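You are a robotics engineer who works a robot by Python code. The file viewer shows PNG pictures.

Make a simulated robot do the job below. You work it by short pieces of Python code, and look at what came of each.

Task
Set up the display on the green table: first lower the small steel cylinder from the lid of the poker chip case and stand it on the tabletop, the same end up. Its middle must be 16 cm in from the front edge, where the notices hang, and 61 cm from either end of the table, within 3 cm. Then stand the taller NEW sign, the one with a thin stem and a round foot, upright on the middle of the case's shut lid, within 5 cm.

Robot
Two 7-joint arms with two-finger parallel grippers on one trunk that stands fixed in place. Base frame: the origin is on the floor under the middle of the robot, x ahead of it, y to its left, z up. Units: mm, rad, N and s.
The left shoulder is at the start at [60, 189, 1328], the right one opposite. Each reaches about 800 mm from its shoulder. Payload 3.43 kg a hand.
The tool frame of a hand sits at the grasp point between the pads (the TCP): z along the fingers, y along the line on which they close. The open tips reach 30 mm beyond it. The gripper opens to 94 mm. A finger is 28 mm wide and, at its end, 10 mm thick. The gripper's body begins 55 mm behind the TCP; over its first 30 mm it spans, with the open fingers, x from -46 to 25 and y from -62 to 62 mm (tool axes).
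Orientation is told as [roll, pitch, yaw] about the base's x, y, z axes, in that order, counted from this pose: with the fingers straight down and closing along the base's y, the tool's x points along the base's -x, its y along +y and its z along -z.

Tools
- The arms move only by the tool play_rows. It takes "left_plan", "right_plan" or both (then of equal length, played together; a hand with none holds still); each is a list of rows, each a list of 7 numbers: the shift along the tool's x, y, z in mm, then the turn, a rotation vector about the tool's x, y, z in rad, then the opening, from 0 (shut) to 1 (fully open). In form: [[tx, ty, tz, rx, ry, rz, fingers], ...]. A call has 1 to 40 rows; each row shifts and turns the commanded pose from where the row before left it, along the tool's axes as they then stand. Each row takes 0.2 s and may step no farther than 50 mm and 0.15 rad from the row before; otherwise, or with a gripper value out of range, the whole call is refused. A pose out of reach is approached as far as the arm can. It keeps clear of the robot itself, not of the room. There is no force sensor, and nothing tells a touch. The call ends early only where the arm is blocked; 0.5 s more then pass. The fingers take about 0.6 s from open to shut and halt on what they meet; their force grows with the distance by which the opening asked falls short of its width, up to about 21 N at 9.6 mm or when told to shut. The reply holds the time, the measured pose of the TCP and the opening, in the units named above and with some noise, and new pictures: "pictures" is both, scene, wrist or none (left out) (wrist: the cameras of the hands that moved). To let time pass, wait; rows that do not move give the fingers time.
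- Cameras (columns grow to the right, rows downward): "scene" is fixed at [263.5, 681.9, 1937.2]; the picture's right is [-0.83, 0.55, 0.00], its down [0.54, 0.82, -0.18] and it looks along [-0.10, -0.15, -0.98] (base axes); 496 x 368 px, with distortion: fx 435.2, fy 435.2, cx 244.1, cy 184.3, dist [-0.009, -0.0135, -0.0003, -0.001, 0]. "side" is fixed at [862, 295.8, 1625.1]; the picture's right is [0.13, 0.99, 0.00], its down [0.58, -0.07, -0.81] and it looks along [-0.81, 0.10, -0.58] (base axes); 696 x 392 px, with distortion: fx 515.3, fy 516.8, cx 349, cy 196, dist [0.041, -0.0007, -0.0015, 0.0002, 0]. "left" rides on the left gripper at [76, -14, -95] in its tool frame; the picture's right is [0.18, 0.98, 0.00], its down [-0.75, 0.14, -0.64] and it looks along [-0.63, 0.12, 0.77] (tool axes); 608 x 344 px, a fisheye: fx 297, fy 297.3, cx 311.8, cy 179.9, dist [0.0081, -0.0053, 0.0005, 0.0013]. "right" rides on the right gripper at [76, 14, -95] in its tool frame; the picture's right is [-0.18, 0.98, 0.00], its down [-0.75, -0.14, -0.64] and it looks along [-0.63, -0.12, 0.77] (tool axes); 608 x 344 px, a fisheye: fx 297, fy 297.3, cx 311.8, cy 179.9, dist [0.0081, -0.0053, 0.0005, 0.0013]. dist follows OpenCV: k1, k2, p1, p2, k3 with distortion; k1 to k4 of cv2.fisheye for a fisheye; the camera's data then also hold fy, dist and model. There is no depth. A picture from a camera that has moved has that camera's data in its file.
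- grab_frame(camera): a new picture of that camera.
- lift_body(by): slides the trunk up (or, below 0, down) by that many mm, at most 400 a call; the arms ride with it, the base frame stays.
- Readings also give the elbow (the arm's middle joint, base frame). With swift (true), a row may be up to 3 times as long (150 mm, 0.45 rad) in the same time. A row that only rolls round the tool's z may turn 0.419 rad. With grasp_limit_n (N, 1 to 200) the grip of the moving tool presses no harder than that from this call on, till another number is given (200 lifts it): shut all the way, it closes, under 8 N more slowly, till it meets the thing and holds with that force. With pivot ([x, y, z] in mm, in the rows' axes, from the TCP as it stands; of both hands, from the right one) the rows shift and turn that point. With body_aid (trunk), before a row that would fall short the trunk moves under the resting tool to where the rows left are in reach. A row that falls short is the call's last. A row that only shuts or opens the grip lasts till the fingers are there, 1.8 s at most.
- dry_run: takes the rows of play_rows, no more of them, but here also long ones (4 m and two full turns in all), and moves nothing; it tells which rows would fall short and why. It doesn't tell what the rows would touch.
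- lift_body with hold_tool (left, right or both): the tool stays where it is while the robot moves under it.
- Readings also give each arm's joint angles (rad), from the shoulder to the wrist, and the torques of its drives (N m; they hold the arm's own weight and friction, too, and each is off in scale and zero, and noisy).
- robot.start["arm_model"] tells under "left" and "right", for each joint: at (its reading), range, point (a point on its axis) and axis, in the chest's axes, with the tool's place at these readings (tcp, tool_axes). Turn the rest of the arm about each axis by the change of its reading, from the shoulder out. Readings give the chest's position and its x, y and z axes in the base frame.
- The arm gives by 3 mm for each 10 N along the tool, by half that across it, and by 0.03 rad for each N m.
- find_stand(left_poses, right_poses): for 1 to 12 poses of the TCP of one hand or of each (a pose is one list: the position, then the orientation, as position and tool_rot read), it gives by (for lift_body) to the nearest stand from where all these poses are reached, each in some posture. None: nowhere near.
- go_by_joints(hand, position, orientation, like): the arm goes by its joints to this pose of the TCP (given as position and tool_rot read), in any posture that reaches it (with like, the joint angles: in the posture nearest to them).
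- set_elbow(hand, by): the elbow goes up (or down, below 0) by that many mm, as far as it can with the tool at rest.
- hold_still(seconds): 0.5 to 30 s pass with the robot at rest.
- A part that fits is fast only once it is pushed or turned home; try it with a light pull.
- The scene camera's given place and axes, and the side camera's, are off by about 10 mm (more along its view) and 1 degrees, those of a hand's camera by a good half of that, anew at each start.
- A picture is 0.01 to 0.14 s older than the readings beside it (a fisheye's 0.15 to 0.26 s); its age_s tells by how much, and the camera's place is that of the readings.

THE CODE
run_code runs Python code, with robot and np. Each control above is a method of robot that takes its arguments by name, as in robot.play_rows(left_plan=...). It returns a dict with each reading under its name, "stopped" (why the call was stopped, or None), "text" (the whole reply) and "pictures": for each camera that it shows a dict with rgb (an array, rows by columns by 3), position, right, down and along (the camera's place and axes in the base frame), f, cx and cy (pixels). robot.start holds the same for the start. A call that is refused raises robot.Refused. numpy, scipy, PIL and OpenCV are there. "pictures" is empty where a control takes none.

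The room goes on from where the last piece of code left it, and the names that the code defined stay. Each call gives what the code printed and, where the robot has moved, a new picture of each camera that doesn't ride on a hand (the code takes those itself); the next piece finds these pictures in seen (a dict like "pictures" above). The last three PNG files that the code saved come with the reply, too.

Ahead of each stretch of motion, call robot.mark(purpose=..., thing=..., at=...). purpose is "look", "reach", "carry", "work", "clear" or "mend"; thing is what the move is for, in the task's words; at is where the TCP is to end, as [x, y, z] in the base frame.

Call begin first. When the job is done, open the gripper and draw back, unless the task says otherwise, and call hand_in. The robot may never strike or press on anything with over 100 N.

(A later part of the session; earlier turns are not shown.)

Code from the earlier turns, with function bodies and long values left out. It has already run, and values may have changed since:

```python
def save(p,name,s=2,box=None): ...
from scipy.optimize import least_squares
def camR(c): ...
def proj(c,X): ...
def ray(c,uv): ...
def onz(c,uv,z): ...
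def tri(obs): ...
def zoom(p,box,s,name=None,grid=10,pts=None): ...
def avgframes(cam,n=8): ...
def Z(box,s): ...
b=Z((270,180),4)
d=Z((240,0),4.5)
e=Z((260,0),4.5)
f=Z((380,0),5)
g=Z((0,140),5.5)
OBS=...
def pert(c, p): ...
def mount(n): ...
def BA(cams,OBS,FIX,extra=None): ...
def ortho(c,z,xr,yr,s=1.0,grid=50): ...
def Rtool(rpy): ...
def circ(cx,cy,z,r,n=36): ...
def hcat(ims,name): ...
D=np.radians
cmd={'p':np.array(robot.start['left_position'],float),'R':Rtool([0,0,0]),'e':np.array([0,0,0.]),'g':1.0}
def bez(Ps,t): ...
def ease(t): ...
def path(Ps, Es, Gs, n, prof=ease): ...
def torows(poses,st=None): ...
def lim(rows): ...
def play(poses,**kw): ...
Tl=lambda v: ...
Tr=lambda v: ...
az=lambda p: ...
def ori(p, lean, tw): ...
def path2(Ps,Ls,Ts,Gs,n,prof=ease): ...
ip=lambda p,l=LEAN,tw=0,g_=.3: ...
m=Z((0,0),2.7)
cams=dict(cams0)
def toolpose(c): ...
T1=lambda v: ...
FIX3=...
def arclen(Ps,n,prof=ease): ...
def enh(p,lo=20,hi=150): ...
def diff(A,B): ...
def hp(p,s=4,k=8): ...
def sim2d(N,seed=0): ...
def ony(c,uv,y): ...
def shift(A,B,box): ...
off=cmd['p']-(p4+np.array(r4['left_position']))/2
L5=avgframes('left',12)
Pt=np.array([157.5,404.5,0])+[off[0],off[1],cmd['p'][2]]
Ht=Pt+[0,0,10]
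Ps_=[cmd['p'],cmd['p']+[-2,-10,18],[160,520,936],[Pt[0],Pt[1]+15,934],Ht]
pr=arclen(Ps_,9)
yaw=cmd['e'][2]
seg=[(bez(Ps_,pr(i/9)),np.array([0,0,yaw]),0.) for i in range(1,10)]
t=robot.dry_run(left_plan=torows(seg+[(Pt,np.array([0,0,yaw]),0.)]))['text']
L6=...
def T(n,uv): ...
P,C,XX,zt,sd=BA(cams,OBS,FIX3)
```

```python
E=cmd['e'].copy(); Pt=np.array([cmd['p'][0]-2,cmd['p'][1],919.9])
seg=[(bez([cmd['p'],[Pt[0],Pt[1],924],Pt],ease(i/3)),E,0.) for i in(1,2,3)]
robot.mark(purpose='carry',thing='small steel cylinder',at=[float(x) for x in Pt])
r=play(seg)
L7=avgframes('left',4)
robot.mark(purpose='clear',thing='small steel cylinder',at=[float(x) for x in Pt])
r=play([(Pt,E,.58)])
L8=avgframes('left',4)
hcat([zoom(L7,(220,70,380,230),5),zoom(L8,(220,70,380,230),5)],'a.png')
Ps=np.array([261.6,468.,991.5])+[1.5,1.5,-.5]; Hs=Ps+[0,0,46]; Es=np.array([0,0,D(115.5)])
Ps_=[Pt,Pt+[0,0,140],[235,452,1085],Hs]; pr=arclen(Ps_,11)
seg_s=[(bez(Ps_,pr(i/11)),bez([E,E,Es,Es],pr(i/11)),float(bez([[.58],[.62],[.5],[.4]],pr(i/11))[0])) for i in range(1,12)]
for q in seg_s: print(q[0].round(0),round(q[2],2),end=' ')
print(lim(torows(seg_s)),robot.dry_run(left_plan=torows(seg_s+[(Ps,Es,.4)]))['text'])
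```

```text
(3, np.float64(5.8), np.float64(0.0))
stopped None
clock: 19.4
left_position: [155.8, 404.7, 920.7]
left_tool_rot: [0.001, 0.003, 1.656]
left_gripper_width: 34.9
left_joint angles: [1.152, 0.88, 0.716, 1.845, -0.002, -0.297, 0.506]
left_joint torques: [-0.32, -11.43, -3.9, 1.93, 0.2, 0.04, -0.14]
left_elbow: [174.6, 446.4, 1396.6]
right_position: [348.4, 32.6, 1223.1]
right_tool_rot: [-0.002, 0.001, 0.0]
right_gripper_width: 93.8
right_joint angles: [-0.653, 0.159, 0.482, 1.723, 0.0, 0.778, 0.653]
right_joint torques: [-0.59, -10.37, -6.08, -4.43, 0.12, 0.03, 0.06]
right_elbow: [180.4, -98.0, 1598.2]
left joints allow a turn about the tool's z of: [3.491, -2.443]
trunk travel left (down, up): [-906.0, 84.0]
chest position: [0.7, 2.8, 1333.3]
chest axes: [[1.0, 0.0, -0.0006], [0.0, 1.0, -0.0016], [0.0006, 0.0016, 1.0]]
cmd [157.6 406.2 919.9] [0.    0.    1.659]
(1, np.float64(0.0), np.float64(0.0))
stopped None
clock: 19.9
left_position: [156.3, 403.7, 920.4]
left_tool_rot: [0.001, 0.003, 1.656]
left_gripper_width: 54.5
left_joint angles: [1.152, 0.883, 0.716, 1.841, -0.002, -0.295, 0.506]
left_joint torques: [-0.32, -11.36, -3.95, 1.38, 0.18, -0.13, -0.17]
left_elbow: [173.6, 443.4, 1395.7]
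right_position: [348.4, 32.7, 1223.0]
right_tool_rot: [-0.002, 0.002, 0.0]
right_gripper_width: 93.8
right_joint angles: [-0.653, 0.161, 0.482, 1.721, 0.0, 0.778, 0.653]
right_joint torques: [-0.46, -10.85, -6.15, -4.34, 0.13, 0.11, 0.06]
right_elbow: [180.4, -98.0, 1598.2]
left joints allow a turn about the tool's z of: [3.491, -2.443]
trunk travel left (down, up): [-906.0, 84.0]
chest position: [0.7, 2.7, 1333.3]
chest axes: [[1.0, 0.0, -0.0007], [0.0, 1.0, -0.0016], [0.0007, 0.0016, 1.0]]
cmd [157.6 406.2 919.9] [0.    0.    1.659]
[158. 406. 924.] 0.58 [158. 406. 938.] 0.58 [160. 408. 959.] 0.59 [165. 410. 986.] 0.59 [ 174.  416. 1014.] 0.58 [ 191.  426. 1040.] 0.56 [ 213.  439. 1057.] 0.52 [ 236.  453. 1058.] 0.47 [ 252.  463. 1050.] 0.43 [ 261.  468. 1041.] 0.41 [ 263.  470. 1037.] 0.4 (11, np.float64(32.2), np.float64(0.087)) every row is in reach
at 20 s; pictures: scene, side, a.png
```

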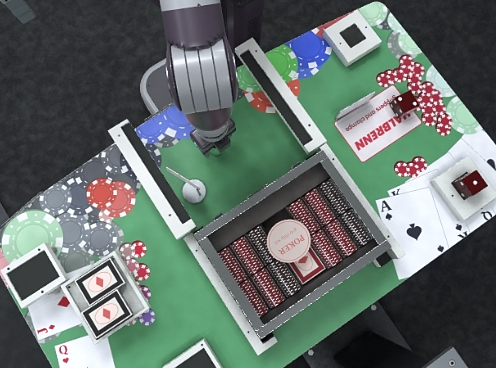

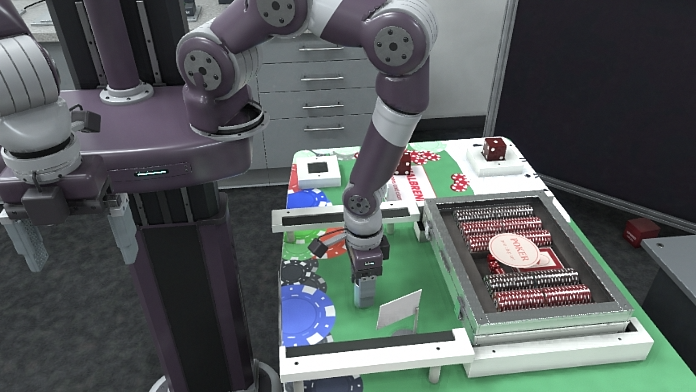

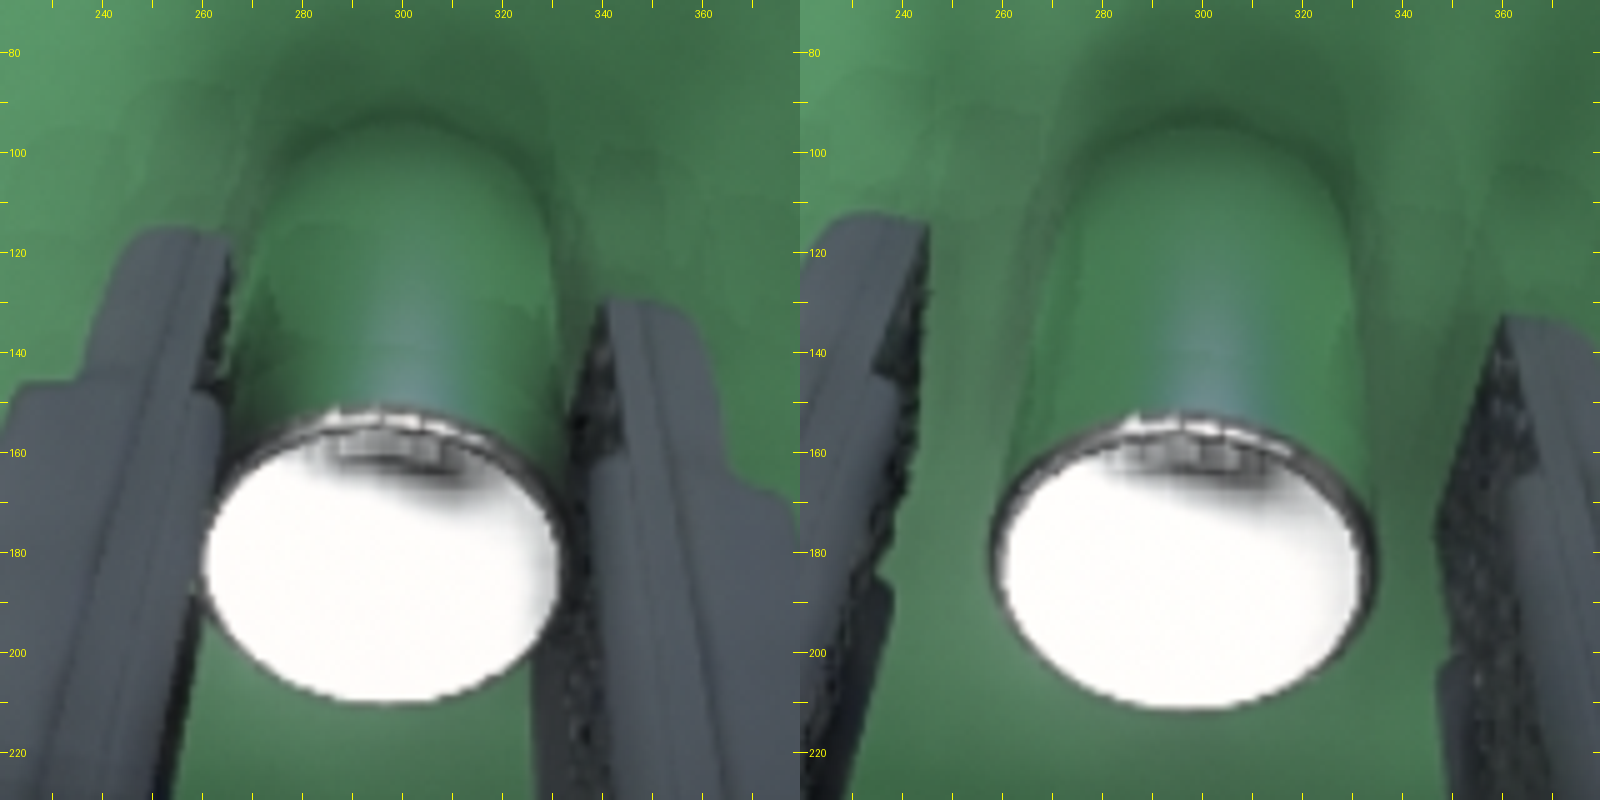

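```python
robot.mark(purpose='reach',thing='taller NEW sign',at=[float(x) for x in Ps])
r=play(seg_s); r9=r
L9=avgframes('left',12); SD9=avgframes('side'); SC9=avgframes('scene'); cL9=pert(L9,P['L'])
pts=[XX[k] for k in('sgT1','sgT2','sgB1','sgB2','foot','stembase')]
zoom(L9,(0,0,608,344),2.7,'a.png',pts=proj(cL9,pts)); zoom(SD9,(320,190,480,350),6,'b.png')
```

```text
(11, np.float64(32.2), np.float64(0.087))
stopped None
clock: 22.5
left_position: [262.7, 466.7, 1036.5]
left_tool_rot: [0.006, -0.002, 2.015]
left_gripper_width: 37.5
left_joint angles: [0.941, 0.67, 0.424, 1.852, -0.019, 0.199, 1.093]
left_joint torques: [-0.18, -12.46, -6.41, -1.75, 0.18, -0.15, -0.18]
left_elbow: [211.1, 396.4, 1500.9]
right_position: [348.8, 32.5, 1223.0]
right_tool_rot: [-0.002, 0.002, 0.0]
right_gripper_width: 93.8
right_joint angles: [-0.653, 0.147, 0.515, 1.703, 0.0, 0.778, 0.653]
right_joint torques: [-0.32, -10.13, -6.37, -4.54, 0.13, 0.15, 0.06]
right_elbow: [180.4, -98.0, 1598.2]
left joints allow a turn about the tool's z of: [4.014, -1.92]
trunk travel left (down, up): [-906.0, 84.0]
chest position: [1.7, 2.3, 1335.9]
chest axes: [[1.0, 0.0, -0.001], [0.0, 1.0, -0.0015], [0.001, 0.0015, 1.0]]
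cmd [ 263.1  469.5 1037. ] [0.    0.    2.016]
at 22 s; pictures: scene, side, a.png, b.png
```

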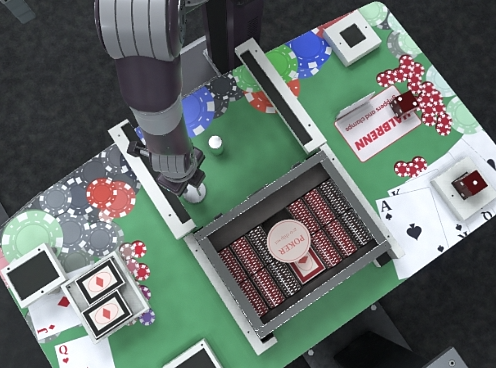

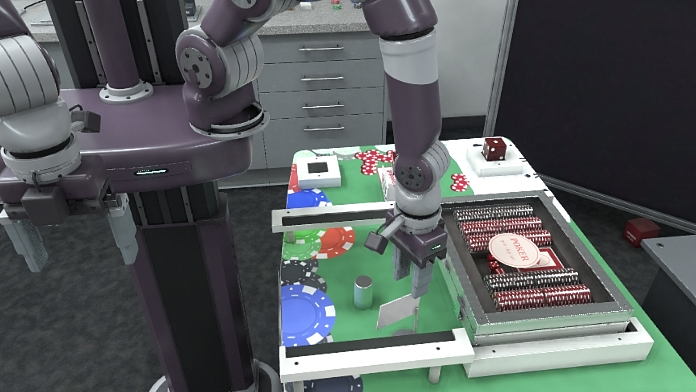

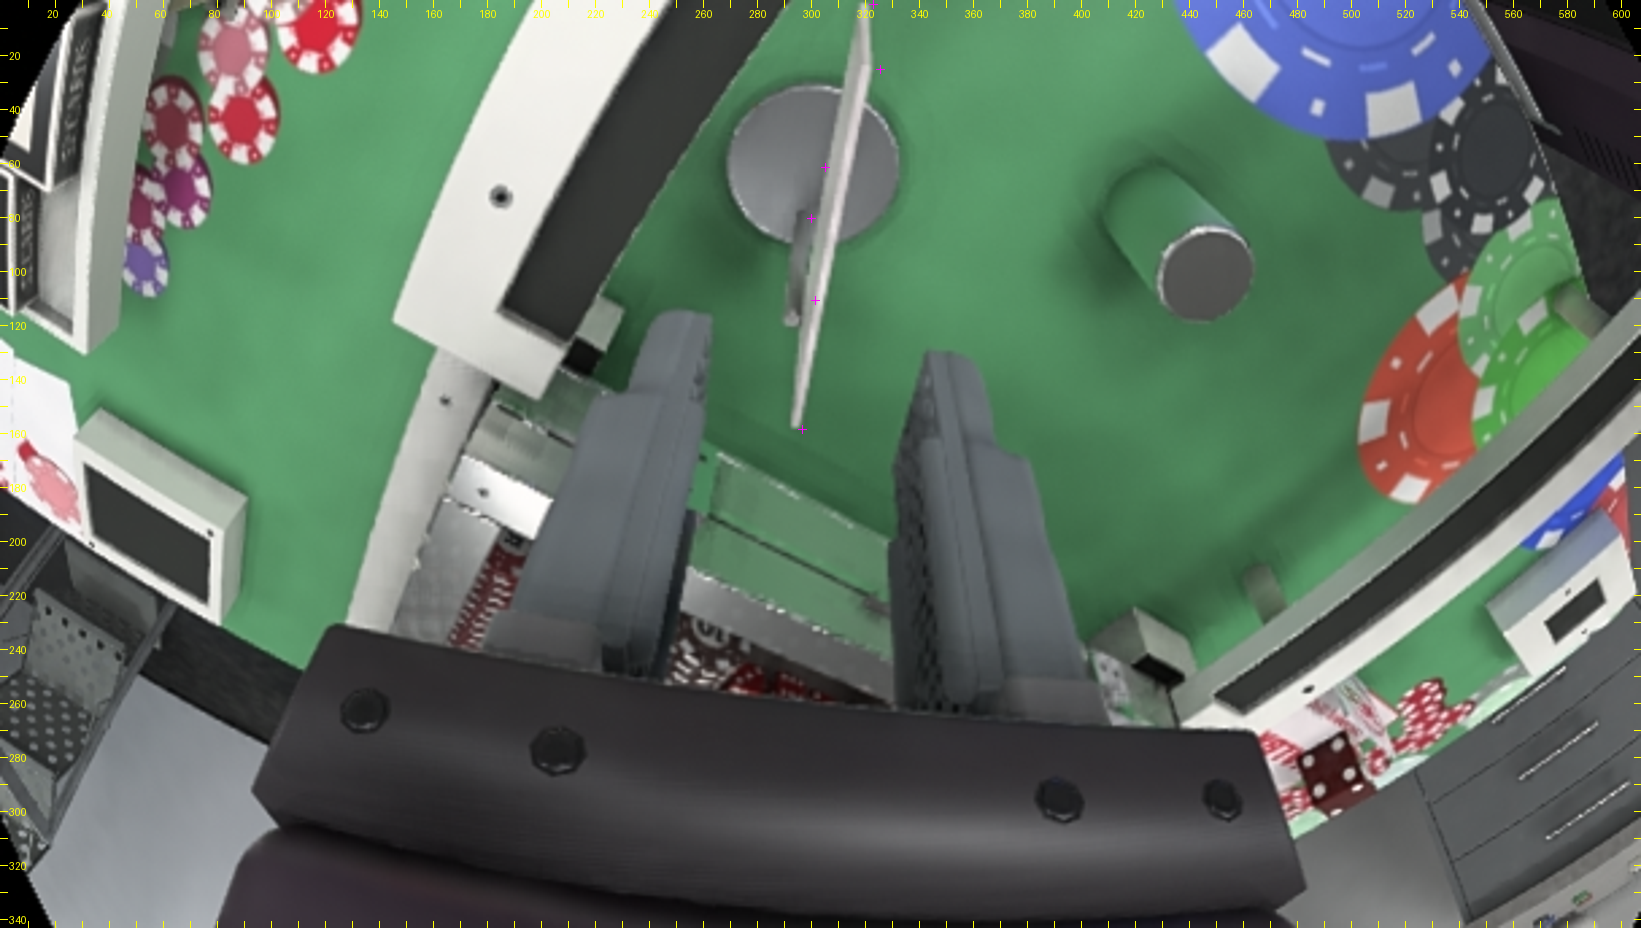

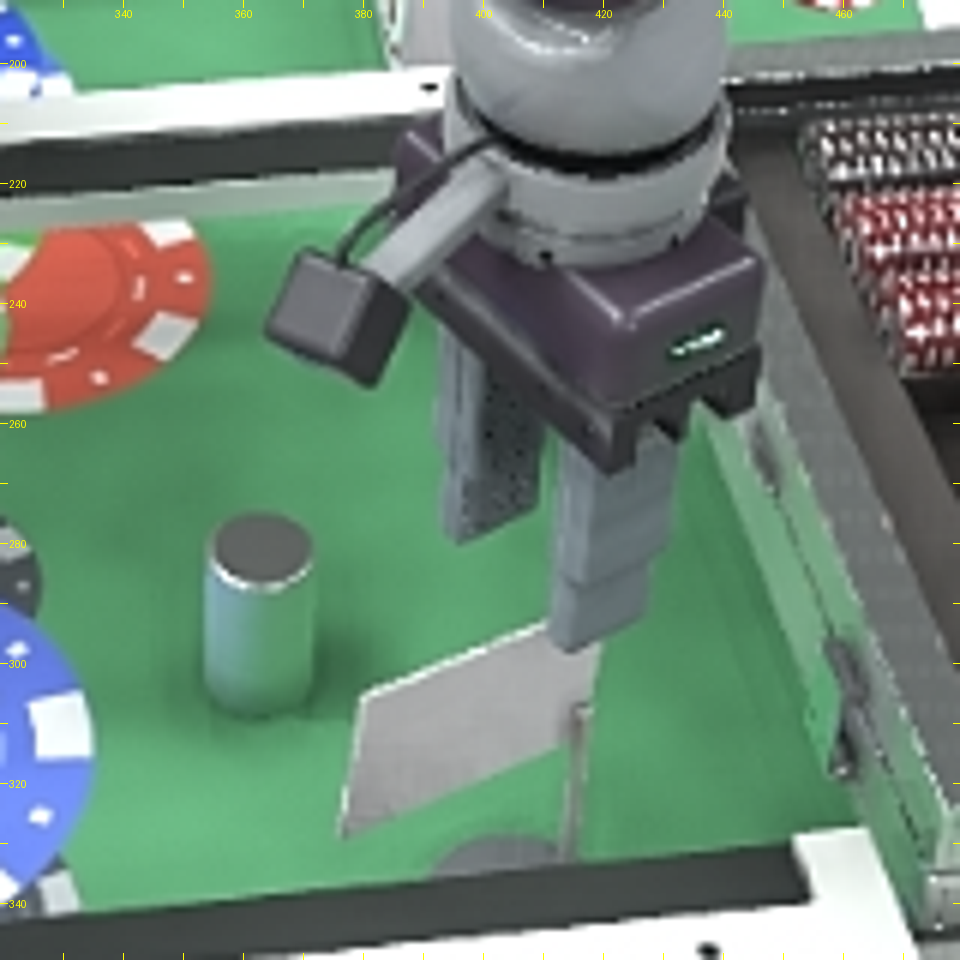

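```python
def BA2(cams,OBS,FIX):
    ms=['sc','sd','L','R']; keys=list(OBS); vs=[n for n in cams if n[0]=='L']
    X0=np.array([tri([(pert(cams[n],P[mount(n)]),uv) for n,uv in OBS[k].items()])[0] for k in keys]); nb=25+6*len(vs)
    sc6=np.array([1,1,1,1e-3,1e-3,1e-3])
    def unpack(x):
        Pm={m_:x[6*i:6*i+6]*sc6 for i,m_ in enumerate(ms)}; V={n:x[25+6*i:31+6*i]*sc6 for i,n in enumerate(vs)}
        Cm={n:pert(c_,Pm[mount(n)]) for n,c_ in cams.items()}
        return Pm,V,Cm,{n:(pert(Cm[n],V[n]) if n in V else Cm[n]) for n in cams},x[nb:].reshape(-1,3),x[24]
    def res(x):
        Pm,V,Cm,Cc,X,z_=unpack(x); r=[]
        for n in cams:
            idx=[i for i,k in enumerate(keys) if n in OBS[k]]
            if idx: r+=list(((proj(Cc[n],X[idx])-np.array([OBS[keys[i]][n] for i in idx]))/0.4).ravel())
        for i,k in enumerate(keys):
            if k.startswith('T_'): r.append((X[i,2]-z_)/0.3)
        for n,uv,Xf in FIX: r+=list((proj(Cm[n],Xf)[0]-uv)/1.2)
        for m_ in ms: r+=list(Pm[m_]/(np.array([6,6,10,.011,.011,.011])*(1 if m_ in('sc','sd') else .55)))
        for n in vs: r+=list(V[n]/np.array([.9,.9,.9,.003,.003,.003]))
        return np.array(r)
    x0=np.r_[np.concatenate([P[m_]/sc6 for m_ in ms]),861,np.zeros(6*len(vs)),X0.ravel()]
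    s=least_squares(res,x0,loss='soft_l1',f_scale=2.0,max_nfev=30)
    Pm,V,Cm,Cc,X,z_=unpack(s.x); return Pm,Cc,dict(zip(keys,X)),z_,Cm
cams['L9']=L9
for kk,q in {'sgT2':(796,427),'sgT1':(867,66),'sgB1':(863,4),'foot':(813,165),'stembase':(805,217),'rs2':(500,197),'riv3':(483,492),'bA':(445,400),'fr2':(1308,689),'T_b2':(1393,111),'T_b3':(1243,69),'T_d2':(1318,107),'T_d1':(1448,72),'T_r2':(243,120),'q4':(210,533)}.items(): OBS[kk]['L9']=m(*q)
OBS['cyl3']={'L9':m(1205,274),'sd':Z((320,190),6)(262,551)}
P,C,XX,zt,Cm=BA2(cams,OBS,FIX3)
for mm in P: print(mm,P[mm][:3].round(1),np.degrees(P[mm][3:]).round(2))
print('zt',zt)
for kk in ['poker','cyltop','cyl2','cyl3','riv1','riv2','riv3','foot','stembase','sgT1','sgT2','sgB1','sgB2','rs2']: print(kk,XX[kk].round(1),[np.round(proj(C[n],XX[kk])[0]-uv,1) for n,uv in OBS[kk].items()])
p9,R9=toolpose(L9); print(p9)
for kk in('sgT1','sgT2','foot','stembase'):
    v=ray(Cm['L9'],OBS[kk]['L9']); X=Cm['L9']['position']+v*np.linalg.norm(XX[kk]-C['L9']['position']); print(kk,'tool',(R9.T@(X-p9)).round(1))
zoom(L9,(255,0,345,170),7,'a.png')
```

```text
sc [-11.   17.8  -8. ] [-0.84 -1.16 -0.02]
sd [1.6 9.8 5.8] [-1.07  0.39 -0.41]
L [ 8.7 -4.2 -3.9] [0.44 0.56 0.51]
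R [ 0.7 -4.1 -6.8] [-0.12 -0.5   0.19]
zt 868.966716924088
poker [144.5 701.5 956.6] [array([ 0.7, -0.3]), array([-1.1,  0.7]), array([0.4, 0.5])]
cyltop [ 189.1  812.8 1018.8] [array([0.8, 0.1]), array([-0.3,  0.3]), array([-0.6, -0.2]), array([-0.1,  0.2])]
cyl2 [184.8 549.3 921.3] [array([-0.5,  1.3]), array([-1. ,  0.1]), array([0.2, 0.3])]
cyl3 [187.8 405.4 954.4] [array([ 0.3, -0.1]), array([1.5, 0.1])]
riv1 [307.  830.2 962.5] [array([-0.3,  0.1]), array([ 1. , -1.4]), array([ 0. , -0.6])]
riv2 [-29.5 833.3 957.8] [array([0.1, 0.5]), array([-0.3, -0. ]), array([0.2, 0.1])]
riv3 [306.9 579.7 963.7] [array([-0.5,  0.3]), array([-0.5,  0. ]), array([ 0.5, -0.3]), array([-1. ,  0.9])]
foot [264.7 470.8 865. ] [array([-0.9,  1.7]), array([1.3, 0.6]), array([-0.4, -0.3]), array([-0. ,  0.1]), array([2.4, 0.4])]
stembase [257.8 488.1 868.6] [array([-0.2, -0.7]), array([0.2, 0.2]), array([-1. ,  1.1]), array([0.3, 0.6])]
sgT1 [289.4 414.1 996.4] [array([-1.9,  0.2]), array([0. , 0.3]), array([0.1, 0.2])]
sgT2 [250.1 492.3 980.5] [array([-0.5,  2.3]), array([ 0.3, -0.6]), array([-0.1, -0.2]), array([-0.1,  1.3])]
sgB1 [292.  410.6 939.6] [array([0.9, 2. ]), array([-0.1, -0.2]), array([-0. ,  0.5]), array([ 0.6, -0.2])]
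sgB2 [251.8 485.6 928.9] [array([ 0.5, -0.1]), array([-0.1, -0.2]), array([0.2, 0.1])]
rs2 [340.4 500.1 943.4] [array([-0.8,  0.2]), array([ 0.1, -0.3]), array([ 0.1, -0.3]), array([-1.2,  0.3]), array([-0.2,  0.4]), array([ 0.5, -0.1])]
[ 261.78365482  468.2173729  1037.77262898]
sgT1 tool [60.4 -1.2 37.6]
sgT2 tool [-26.4  -0.2  54.6]
foot tool [ -0.5  -5.9 169.5]
stembase tool [-18.7  -5.4 166.1]
at 22 s; pictures: a.png
```

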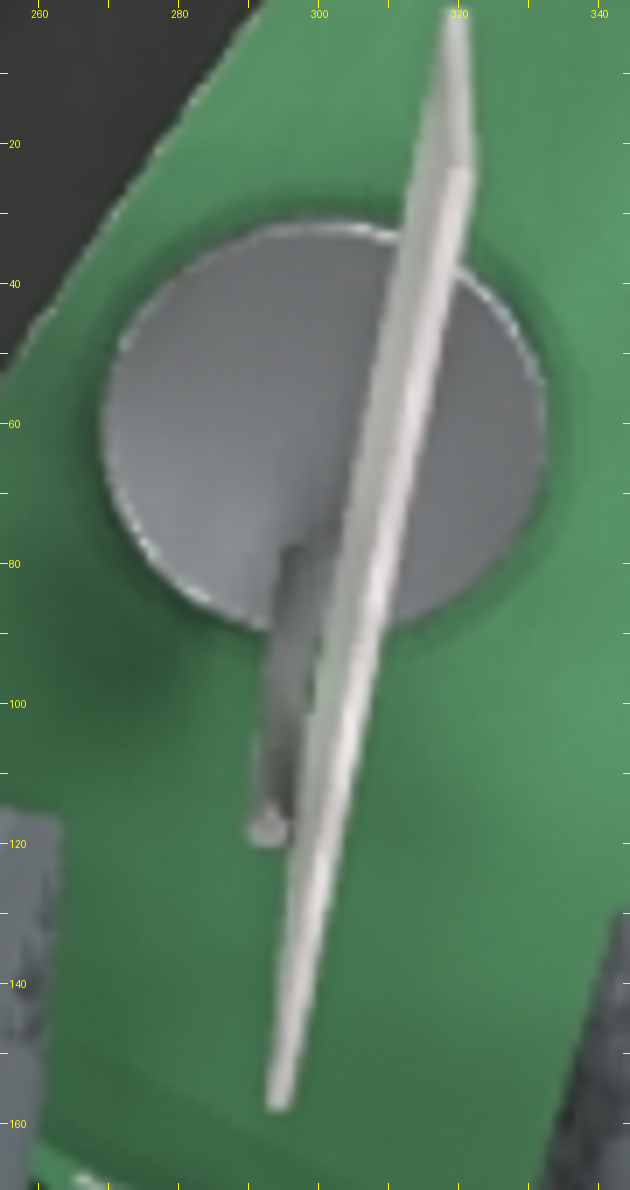

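```python
for kk in OBS:
    for n,uv in OBS[kk].items():
        e_=proj(C[n],XX[kk])[0]-uv
        if np.abs(e_).max()>2.5: print(kk,n,e_.round(1))
```

```text
T_b2 sd [ 0.2 -2.9]
T_b2 L9 [-39.5  -7.4]
T_b3 sc [ 2.6 -0.7]
T_b3 sd [ 0.5 -5. ]
T_b3 L0 [-0.1 -2.9]
T_b3 L9 [ -0.8 -62.4]
T_d1 L9 [-33.3  18.7]
T_d2 sc [ 5.2 -2.4]
T_d2 sd [ 0.7 -7.6]
T_d2 L0 [-0.4 -7.1]
T_d2 L9 [-22.1 -30.7]
fr2 sd [-0.6  4.1]
fr2 L9 [0.5 3. ]
at 22 s; pictures: none, as the robot has not moved
```

```python
for kk in('T_b3','T_d2'): OBS[kk].pop('L9')
OBS['T_b2']['L9']=m(1243,69); OBS['T_b1']['L9']=m(1393,111); OBS['T_d1']['L9']=m(1318,107)
OBS['cyl3']['sc']=None; OBS['cyl3'].pop('sc')
P,C,XX,zt,Cm=BA2(cams,OBS,FIX3)
for mm in P: print(mm,P[mm][:3].round(1),np.degrees(P[mm][3:]).round(2))
print('zt',zt)
for kk in ['poker','cyltop','cyl2','riv1','riv2','riv3','foot','stembase','sgT1','sgT2','sgB1','sgB2','rs2']: print(kk,XX[kk].round(1),[np.round(proj(C[n],XX[kk])[0]-uv,1) for n,uv in OBS[kk].items()])
for kk in OBS:
    for n,uv in OBS[kk].items():
        e_=proj(C[n],XX[kk])[0]-uv
        if np.abs(e_).max()>1.5: print('big',kk,n,e_.round(1))
for kk in('sgT1','sgT2','foot','stembase'):
    v=ray(Cm['L9'],OBS[kk]['L9']); X=Cm['L9']['position']+v*np.linalg.norm(XX[kk]-C['L9']['position']); print(kk,'tool',(R9.T@(X-p9)).round(1))
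print('cyl3',onz(C['L9'],OBS['cyl3']['L9'],XX['cyl2'][2]).round(1),onz(C['sd'],OBS['cyl3']['sd'],XX['cyl2'][2]).round(1))
```

```text
sc [-7.2  2.4 -5.4] [ 0.12 -0.93  0.16]
sd [-1.5 -2.5  7. ] [-0.09  0.27  0.11]
L [ 6.9 -2.6 -3.5] [-0.07 -0.04 -0.06]
R [ 1.8 -2.9 -7.9] [-0.25  0.03  0.33]
zt 859.5244081862447
poker [145.3 702.3 955.1] [array([ 0.4, -0.1]), array([-0.8,  0.4]), array([0.3, 0.4])]
cyltop [ 189.   812.5 1019.3] [array([0.2, 0.2]), array([-0.3,  0. ]), array([-0.1, -0.2]), array([-0.1,  0.1])]
cyl2 [183.6 551.6 918.3] [array([-0.1,  0.1]), array([ 0., -0.]), array([-0.,  0.])]
riv1 [306.5 832.  960. ] [array([-0.3,  0. ]), array([ 0.3, -0.3]), array([ 0. , -0.2])]
riv2 [-28.5 831.8 961.4] [array([-0.1,  0.2]), array([-0.1, -0.1]), array([0., 0.])]
riv3 [306.5 581.4 961.2] [array([-0.4,  0.3]), array([-0.1,  0. ]), array([0.1, 0. ]), array([-0.2,  0.2])]
foot [262.9 471.  862.3] [array([-0.1,  0.2]), array([ 0.1, -0.2]), array([-0.3, -0.6]), array([-0.3,  0.3]), array([0.3, 0.5])]
stembase [255.3 487.5 866.8] [array([-0.1, -0.5]), array([0.3, 0.2]), array([-0.1, -0.8]), array([-0.3,  0.3])]
sgT1 [286.7 415.5 990.7] [array([-0.2, -0.2]), array([0.3, 0.1]), array([0.1, 0. ])]
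sgT2 [248.8 493.4 981.2] [array([-0.3,  0.2]), array([-0.3, -0.1]), array([0. , 0.1]), array([-0.1,  0. ])]
sgB1 [289.7 410.2 937.9] [array([-0.1, -0.1]), array([-0.2, -0. ]), array([0.2, 0.1]), array([-0.1, -0.1])]
sgB2 [251.7 487.2 926.3] [array([ 0.4, -0.2]), array([-0.2, -0.2]), array([0.2, 0.1])]
rs2 [340.6 501.7 940.3] [array([-0.4,  0.1]), array([ 0.1, -0.1]), array([-0.1,  0.1]), array([-0. ,  0.1]), array([0.1, 0. ]), array([ 0.1, -0. ])]
sgT1 tool [58.3 -0.3 47.8]
sgT2 tool [-28.3   0.3  57.7]
foot tool [ -1.3  -3.9 176.5]
stembase tool [-19.5  -3.5 172.1]
cyl3 [156.7 407.7 918.3] [156.7 407.9 918.3]
at 22 s; pictures: none, as the robot has not moved
```

```python
Ps=cmd['p']+[0,0,-47.5]; Es=cmd['e'].copy()
seg=[(bez([cmd['p'],Ps],ease(i/4)),Es,.4-.18*ease(i/4)) for i in range(1,5)]+[(Ps,Es,0.)]
r=play(seg); r10=r
L10=avgframes('left',12); SD10=avgframes('side')
zoom(L10,(150,0,450,280),4,'a.png'); zoom(SD10,(340,230,460,350),7,'b.png')
```

```text
(5, np.float64(16.8), np.float64(0.0))
stopped None
clock: 24.1
left_position: [262.6, 466.8, 989.9]
left_tool_rot: [0.004, -0.002, 2.015]
left_gripper_width: 1.8
left_joint angles: [0.941, 0.777, 0.461, 1.777, -0.026, 0.129, 1.1]
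left_joint torques: [-0.11, -12.56, -6.96, -1.51, 0.18, -0.07, -0.19]
left_elbow: [220.7, 409.9, 1460.5]
right_position: [348.6, 32.7, 1223.0]
right_tool_rot: [-0.002, 0.002, 0.0]
right_gripper_width: 93.8
right_joint angles: [-0.653, 0.136, 0.508, 1.698, 0.0, 0.801, 0.653]
right_joint torques: [-0.52, -10.45, -6.16, -4.47, 0.11, 0.05, 0.06]
right_elbow: [174.2, -98.7, 1593.3]
left joints allow a turn about the tool's z of: [4.014, -1.92]
trunk travel left (down, up): [-900.0, 90.0]
chest position: [1.7, 2.0, 1327.7]
chest axes: [[1.0, 0.0, -0.0008], [0.0, 1.0, -0.0014], [0.0008, 0.0014, 1.0]]
cmd [263.1 469.5 989.5] [0.    0.    2.016]
at 24 s; pictures: scene, side, a.png, b.png
```

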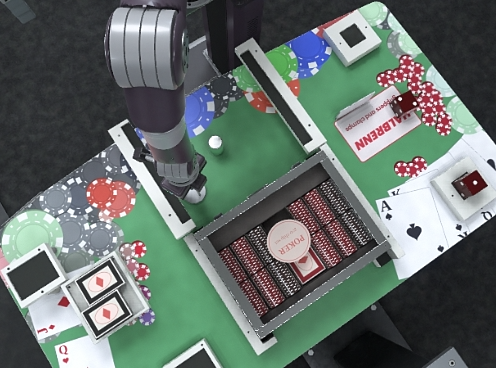

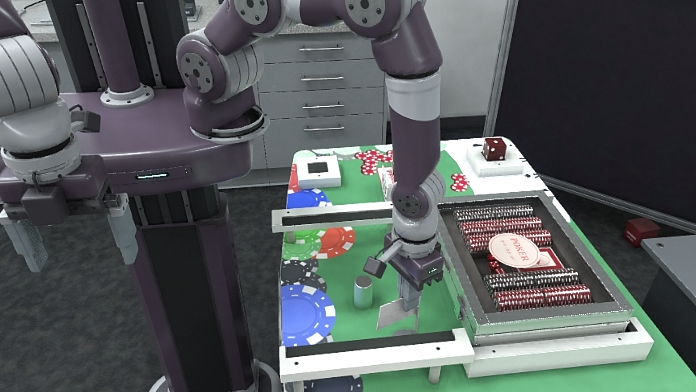

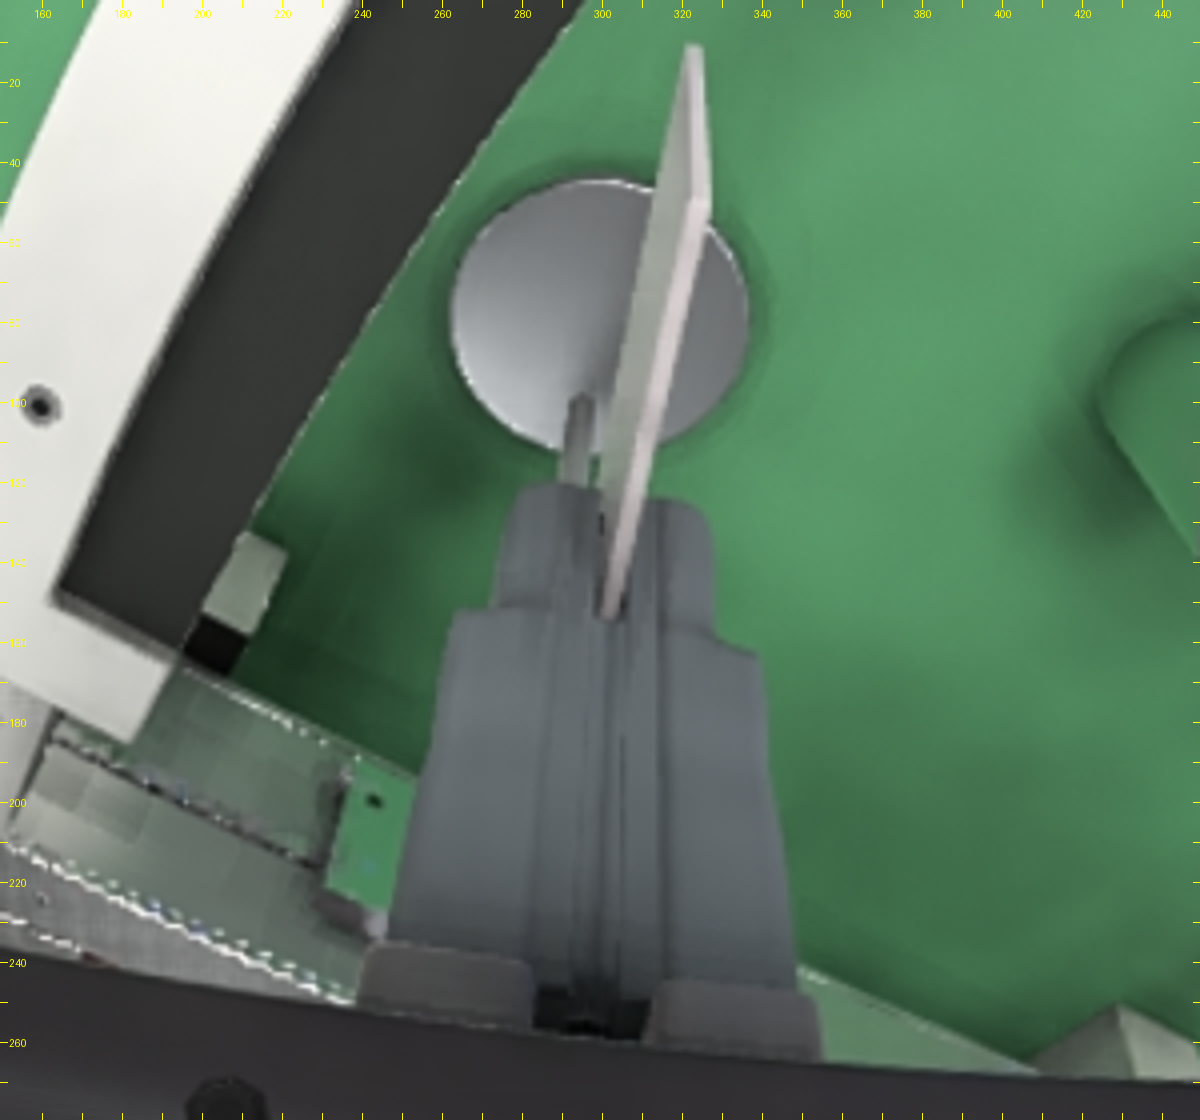

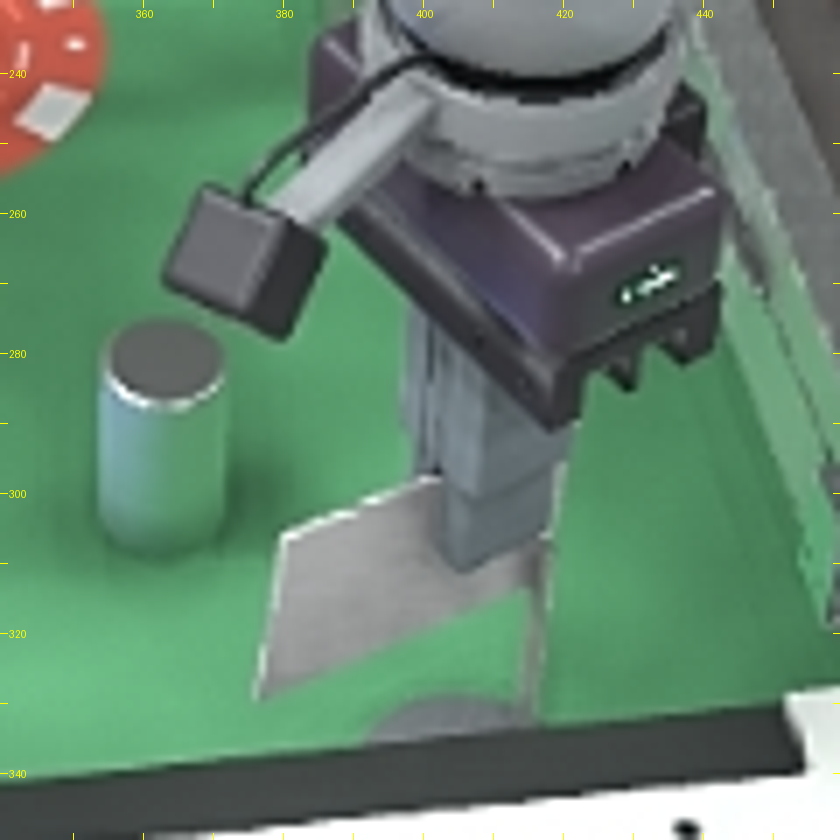

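```python
Pl=np.array([138.5,705,1090.5]); Hl=Pl+[0,0,18]; El=np.array([0,0,np.pi])
Ps_=[cmd['p'],cmd['p']+[-2,0,150],[240,500,1160],[140,680,1150],Hl]; N=17; pr=arclen(Ps_,N)
seg_c=[(bez(Ps_,pr(i/N)),bez([Es,Es,Es,El,El],pr(i/N)),0.) for i in range(1,N+1)]
for q in seg_c: print(q[0].round(0),'foot z',round(q[0][2]-130),'yaw',round(np.degrees(q[1][2])))
ret=[(Pl,El,0),(Pl,El,.4),(Pl+[0,0,35],El,.4),(Pl+[-3,-25,65],El,.6),(np.array([120,600,1200.]),El,1)]
rows=torows(seg_c); t=robot.dry_run(left_plan=torows(seg_c+ret))['text']; print(lim(rows),t)
if 'every row' in t and lim(rows)[2]<.149:
    robot.mark(purpose='carry',thing='taller NEW sign',at=[float(x) for x in Pl])
    r=play(seg_c); r11=r
    L11=avgframes('left',12); SD11=avgframes('side'); SC11=avgframes('scene')
    zoom(L11,(0,0,608,344),2.7,'a.png'); zoom(SD11,(440,130,610,320),6,'b.png')
```

```text
[263. 470. 993.] foot z 863 yaw 116
[ 263.  470. 1002.] foot z 872 yaw 116
[ 262.  470. 1018.] foot z 888 yaw 116
[ 261.  471. 1039.] foot z 909 yaw 116
[ 259.  475. 1064.] foot z 934 yaw 116
[ 253.  484. 1092.] foot z 962 yaw 118
[ 242.  502. 1116.] foot z 986 yaw 123
[ 227.  528. 1133.] foot z 1003 yaw 130
[ 210.  558. 1140.] foot z 1010 yaw 138
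[ 194.  588. 1142.] foot z 1012 yaw 148
[ 178.  617. 1141.] foot z 1011 yaw 156
[ 165.  643. 1137.] foot z 1007 yaw 164
[ 154.  665. 1132.] foot z 1002 yaw 171
[ 146.  684. 1125.] foot z 995 yaw 176
[ 141.  696. 1117.] foot z 987 yaw 179
[ 139.  703. 1111.] foot z 981 yaw 180
[ 138.  705. 1108.] foot z 978 yaw 180
(17, np.float64(34.9), np.float64(0.158)) every row is in reach
at 24 s; pictures: scene, side
```

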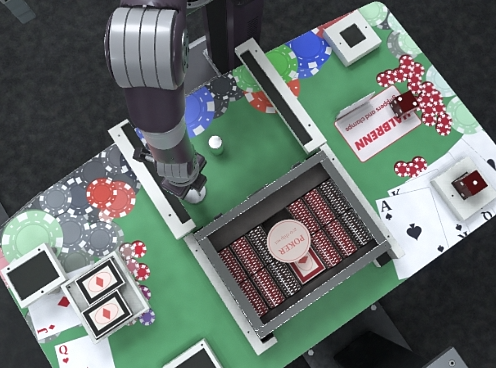

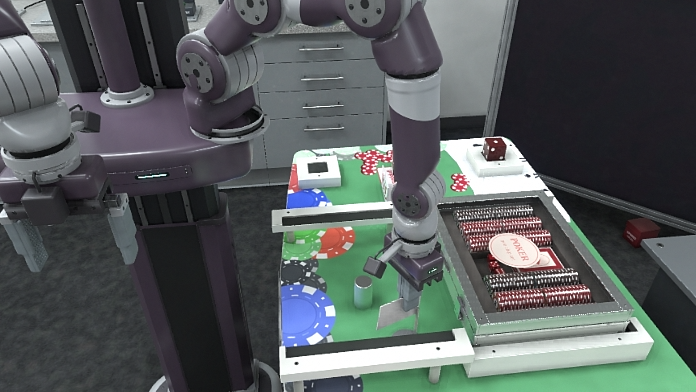

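```python
N=19; pr=arclen(Ps_,N)
seg_c=[(bez(Ps_,pr(i/N)),bez([Es,Es,Es,El,El],pr(i/N)),0.) for i in range(1,N+1)]
rows=torows(seg_c); t=robot.dry_run(left_plan=torows(seg_c+ret))['text']; print(lim(rows),t)
if 'every row' in t and lim(rows)[2]<.149:
    robot.mark(purpose='carry',thing='taller NEW sign',at=[float(x) for x in Pl])
    r=play(seg_c); r11=r
    L11=avgframes('left',12); SD11=avgframes('side'); SC11=avgframes('scene')
    zoom(L11,(0,0,608,344),2.7,'a.png'); zoom(SD11,(440,130,610,320),6,'b.png')
```

```text
(19, np.float64(31.2), np.float64(0.141)) every row is in reach
(19, np.float64(31.2), np.float64(0.141))
stopped None
clock: 29.0
left_position: [136.8, 702.2, 1109.1]
left_tool_rot: [0.0, -0.002, -3.137]
left_gripper_width: 1.8
left_joint angles: [1.421, 0.969, 0.103, 1.197, -0.003, 0.871, 1.726]
left_joint torques: [-0.14, -17.91, -9.66, -4.61, 0.12, -0.06, -0.13]
left_elbow: [101.5, 471.1, 1464.3]
right_position: [348.3, 33.0, 1223.1]
right_tool_rot: [-0.002, 0.001, 0.0]
right_gripper_width: 93.8
right_joint angles: [-0.651, 0.133, 0.508, 1.7, 0.0, 0.799, 0.651]
right_joint torques: [-0.21, -10.62, -6.13, -4.45, 0.11, 0.06, 0.05]
right_elbow: [175.6, -101.7, 1591.7]
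left joints allow a turn about the tool's z of: [4.712, -1.222]
trunk travel left (down, up): [-900.0, 90.0]
chest position: [0.9, 3.3, 1328.1]
chest axes: [[1.0, 0.0, -0.0005], [0.0, 1.0, -0.0024], [0.0005, 0.0024, 1.0]]
cmd [ 138.5  705.  1108.5] [0.    0.    3.142]
at 29 s; pictures: scene, side, a.png, b.png
```

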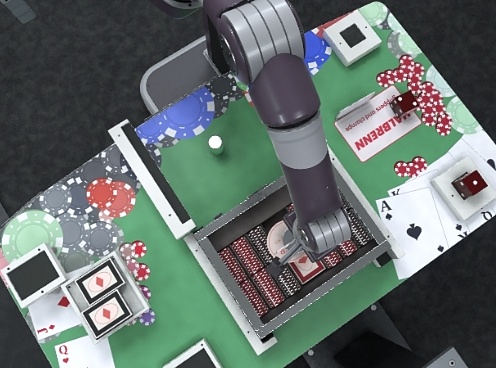

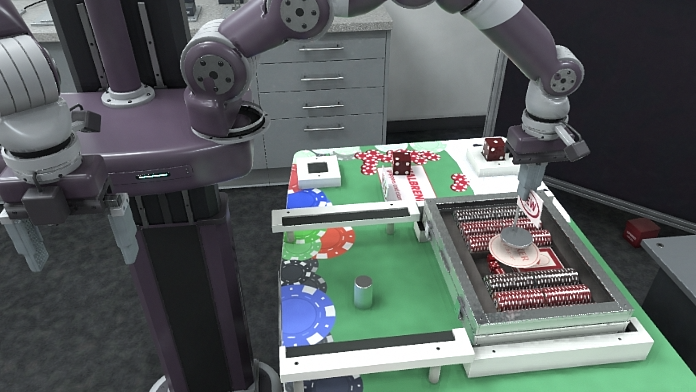

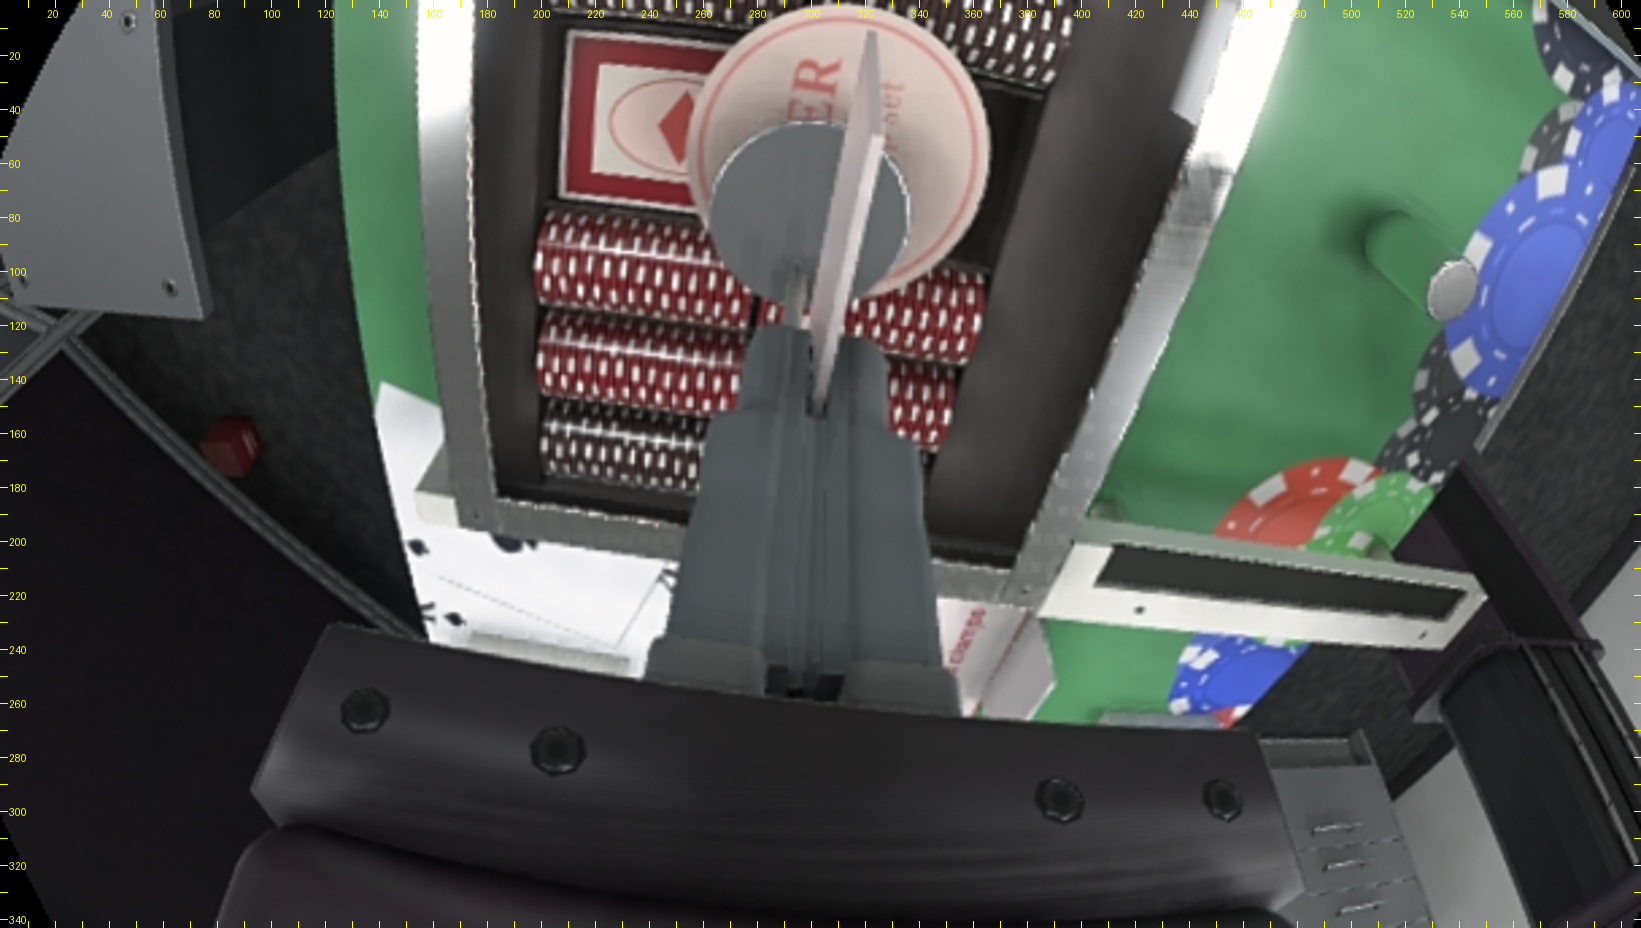

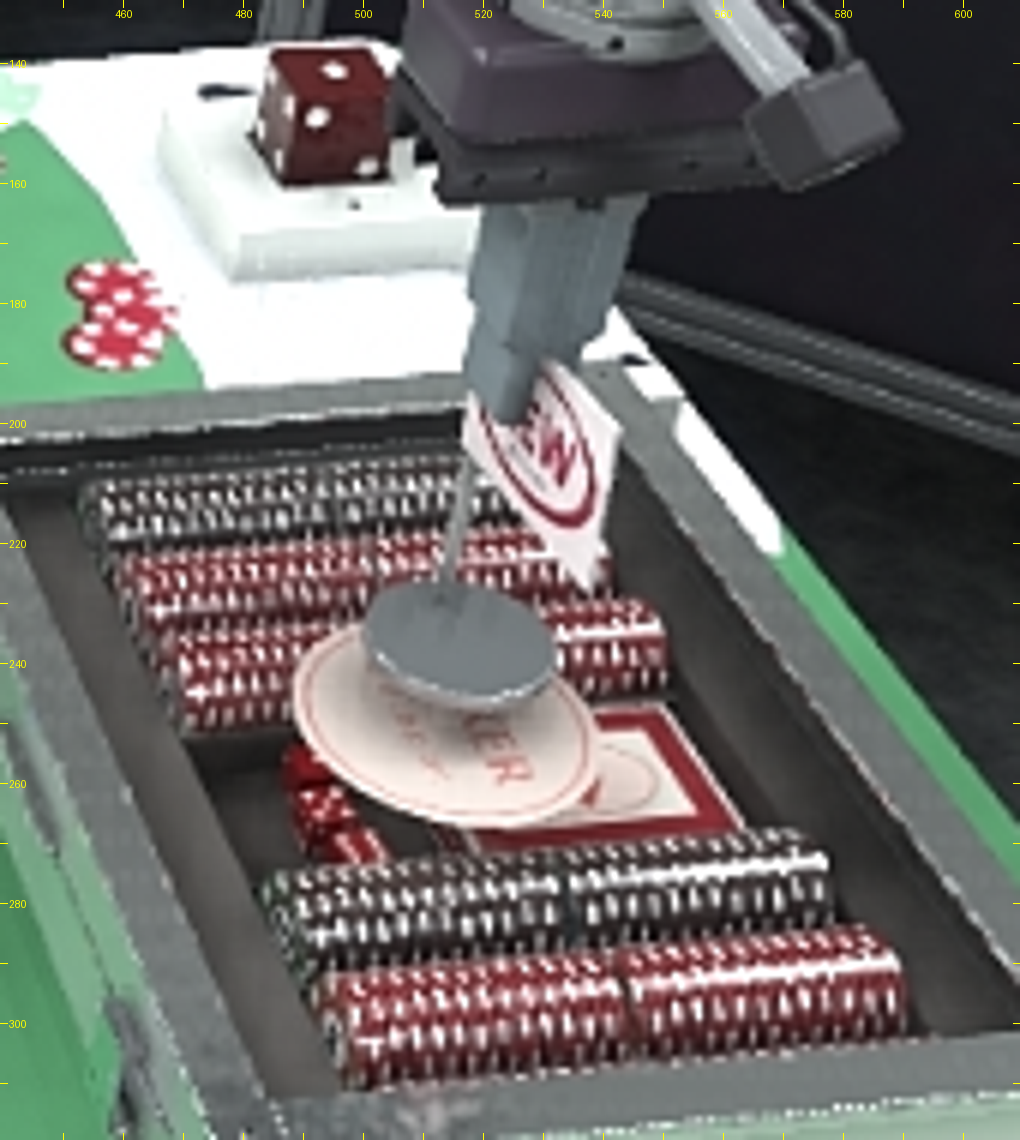

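```python
from scipy.ndimage import map_coordinates
cams['L11']=L11
for kk,q in {'riv2':(477,514),'fr2':(1139,610),'fr1':(1423,635),'T_b2':(1479,257),'cyl3':(1452,290)}.items():
    print(kk,proj(pert(L11,P['L']),XX[kk] if kk!='cyl3' else [156.7,407.8,918.3])[0]-m(*q))
for kk,q in {'riv2':(477,514),'fr2':(1139,610),'fr1':(1423,635),'T_b2':(1479,257),'T_b3':(1552,180),'cyl3':(1452,290)}.items():
    X=XX[kk] if kk!='cyl3' else [156.7,407.8,918.3]
    if np.abs(proj(pert(L11,P['L']),X)[0]-m(*q)).max()<4: OBS[kk]['L11']=m(*q); print('use',kk)
P,C,XX,zt,Cm=BA2(cams,OBS,FIX3)
print('zt',zt); 
for kk in['riv1','riv2','riv3','cyltop','cyl2','cyl3','poker']: print(kk,XX[kk].round(1))
def ringpts(cn,c0,r0):
    c_=C[cn]; im=c_['rgb'].astype(float); red=im[...,0]-im[...,1]; out=[]
    for a_ in np.linspace(0,2*np.pi,72,endpoint=False):
        rs=np.linspace(r0-3.2,r0+3.2,41); Q=np.c_[c0[0]+rs*np.cos(a_),c0[1]+rs*np.sin(a_),np.full(41,c0[2])]; uv=proj(c_,Q)
        v=map_coordinates(red,[uv[:,1],uv[:,0]],order=3,mode='nearest'); gg=map_coordinates(im[...,1],[uv[:,1],uv[:,0]],order=1,mode='nearest'); i=v.argmax()
        if 4<i<36 and v[i]-v.min()>8 and gg[i]>95: out.append(uv[i])
    return np.array(out)
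c0=XX['poker'].copy(); r0=44.5
for it in range(3):
    RP={n:ringpts(n,c0,r0) for n in('sc','sd','L0','L11')}
    def rr(x):
        o=[]
        for n,U_ in RP.items():
            Q=np.array([onz(C[n],u,x[2]) for u in U_]); sc_k=C[n]['f']/np.linalg.norm(C[n]['position']-c0)
            o+=list((np.hypot(Q[:,0]-x[0],Q[:,1]-x[1])-x[3])*sc_k)
        return np.array(o)
    s=least_squares(rr,np.r_[c0,r0],loss='soft_l1',f_scale=.3); c0=s.x[:3]; r0=s.x[3]; print({n:len(v) for n,v in RP.items()},s.x.round(1),np.median(np.abs(s.fun)).round(2))
Q=circ(c0[0],c0[1],c0[2],r0)
hcat([zoom(C[n],bx,sf,pts=proj(C[n],Q)) for n,bx,sf in(('L11',(245,0,375,120),4),('L0',(365,85,450,165),6),('sd',(483,225,545,275),8))],'a.png')
hcat([zoom(L10,(250,0,350,170),5),zoom(L11,(250,0,350,170),5)],'b.png')
```

```text
riv2 [-2.72550935 -0.17839313]
fr2 [ 0.48340402 -0.92100501]
fr1 [-1.74812322 -0.72112482]
T_b2 [-3.23545486 -1.27121944]
cyl3 [-0.9632069  -1.36962873]
use riv2
use fr2
use fr1
use T_b2
use T_b3
use cyl3
zt 860.3059121665408
riv1 [306.4 831.5 960.3]
riv2 [-28.3 830.9 961.5]
riv3 [306.5 581.1 961.7]
cyltop [ 188.9  812.  1019.4]
cyl2 [183.8 551.2 919. ]
cyl3 [155.8 407.6 917.6]
poker [145.3 701.8 955.5]
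{'sc': 41, 'sd': 40, 'L0': 22, 'L11': 49} [146.8 701.2 958.8  43.9] 0.35
{'sc': 48, 'sd': 59, 'L0': 57, 'L11': 54} [147.  701.3 959.8  43.8] 0.42
{'sc': 48, 'sd': 59, 'L0': 59, 'L11': 50} [147.  701.4 959.9  43.9] 0.4
at 29 s; pictures: a.png, b.png
```

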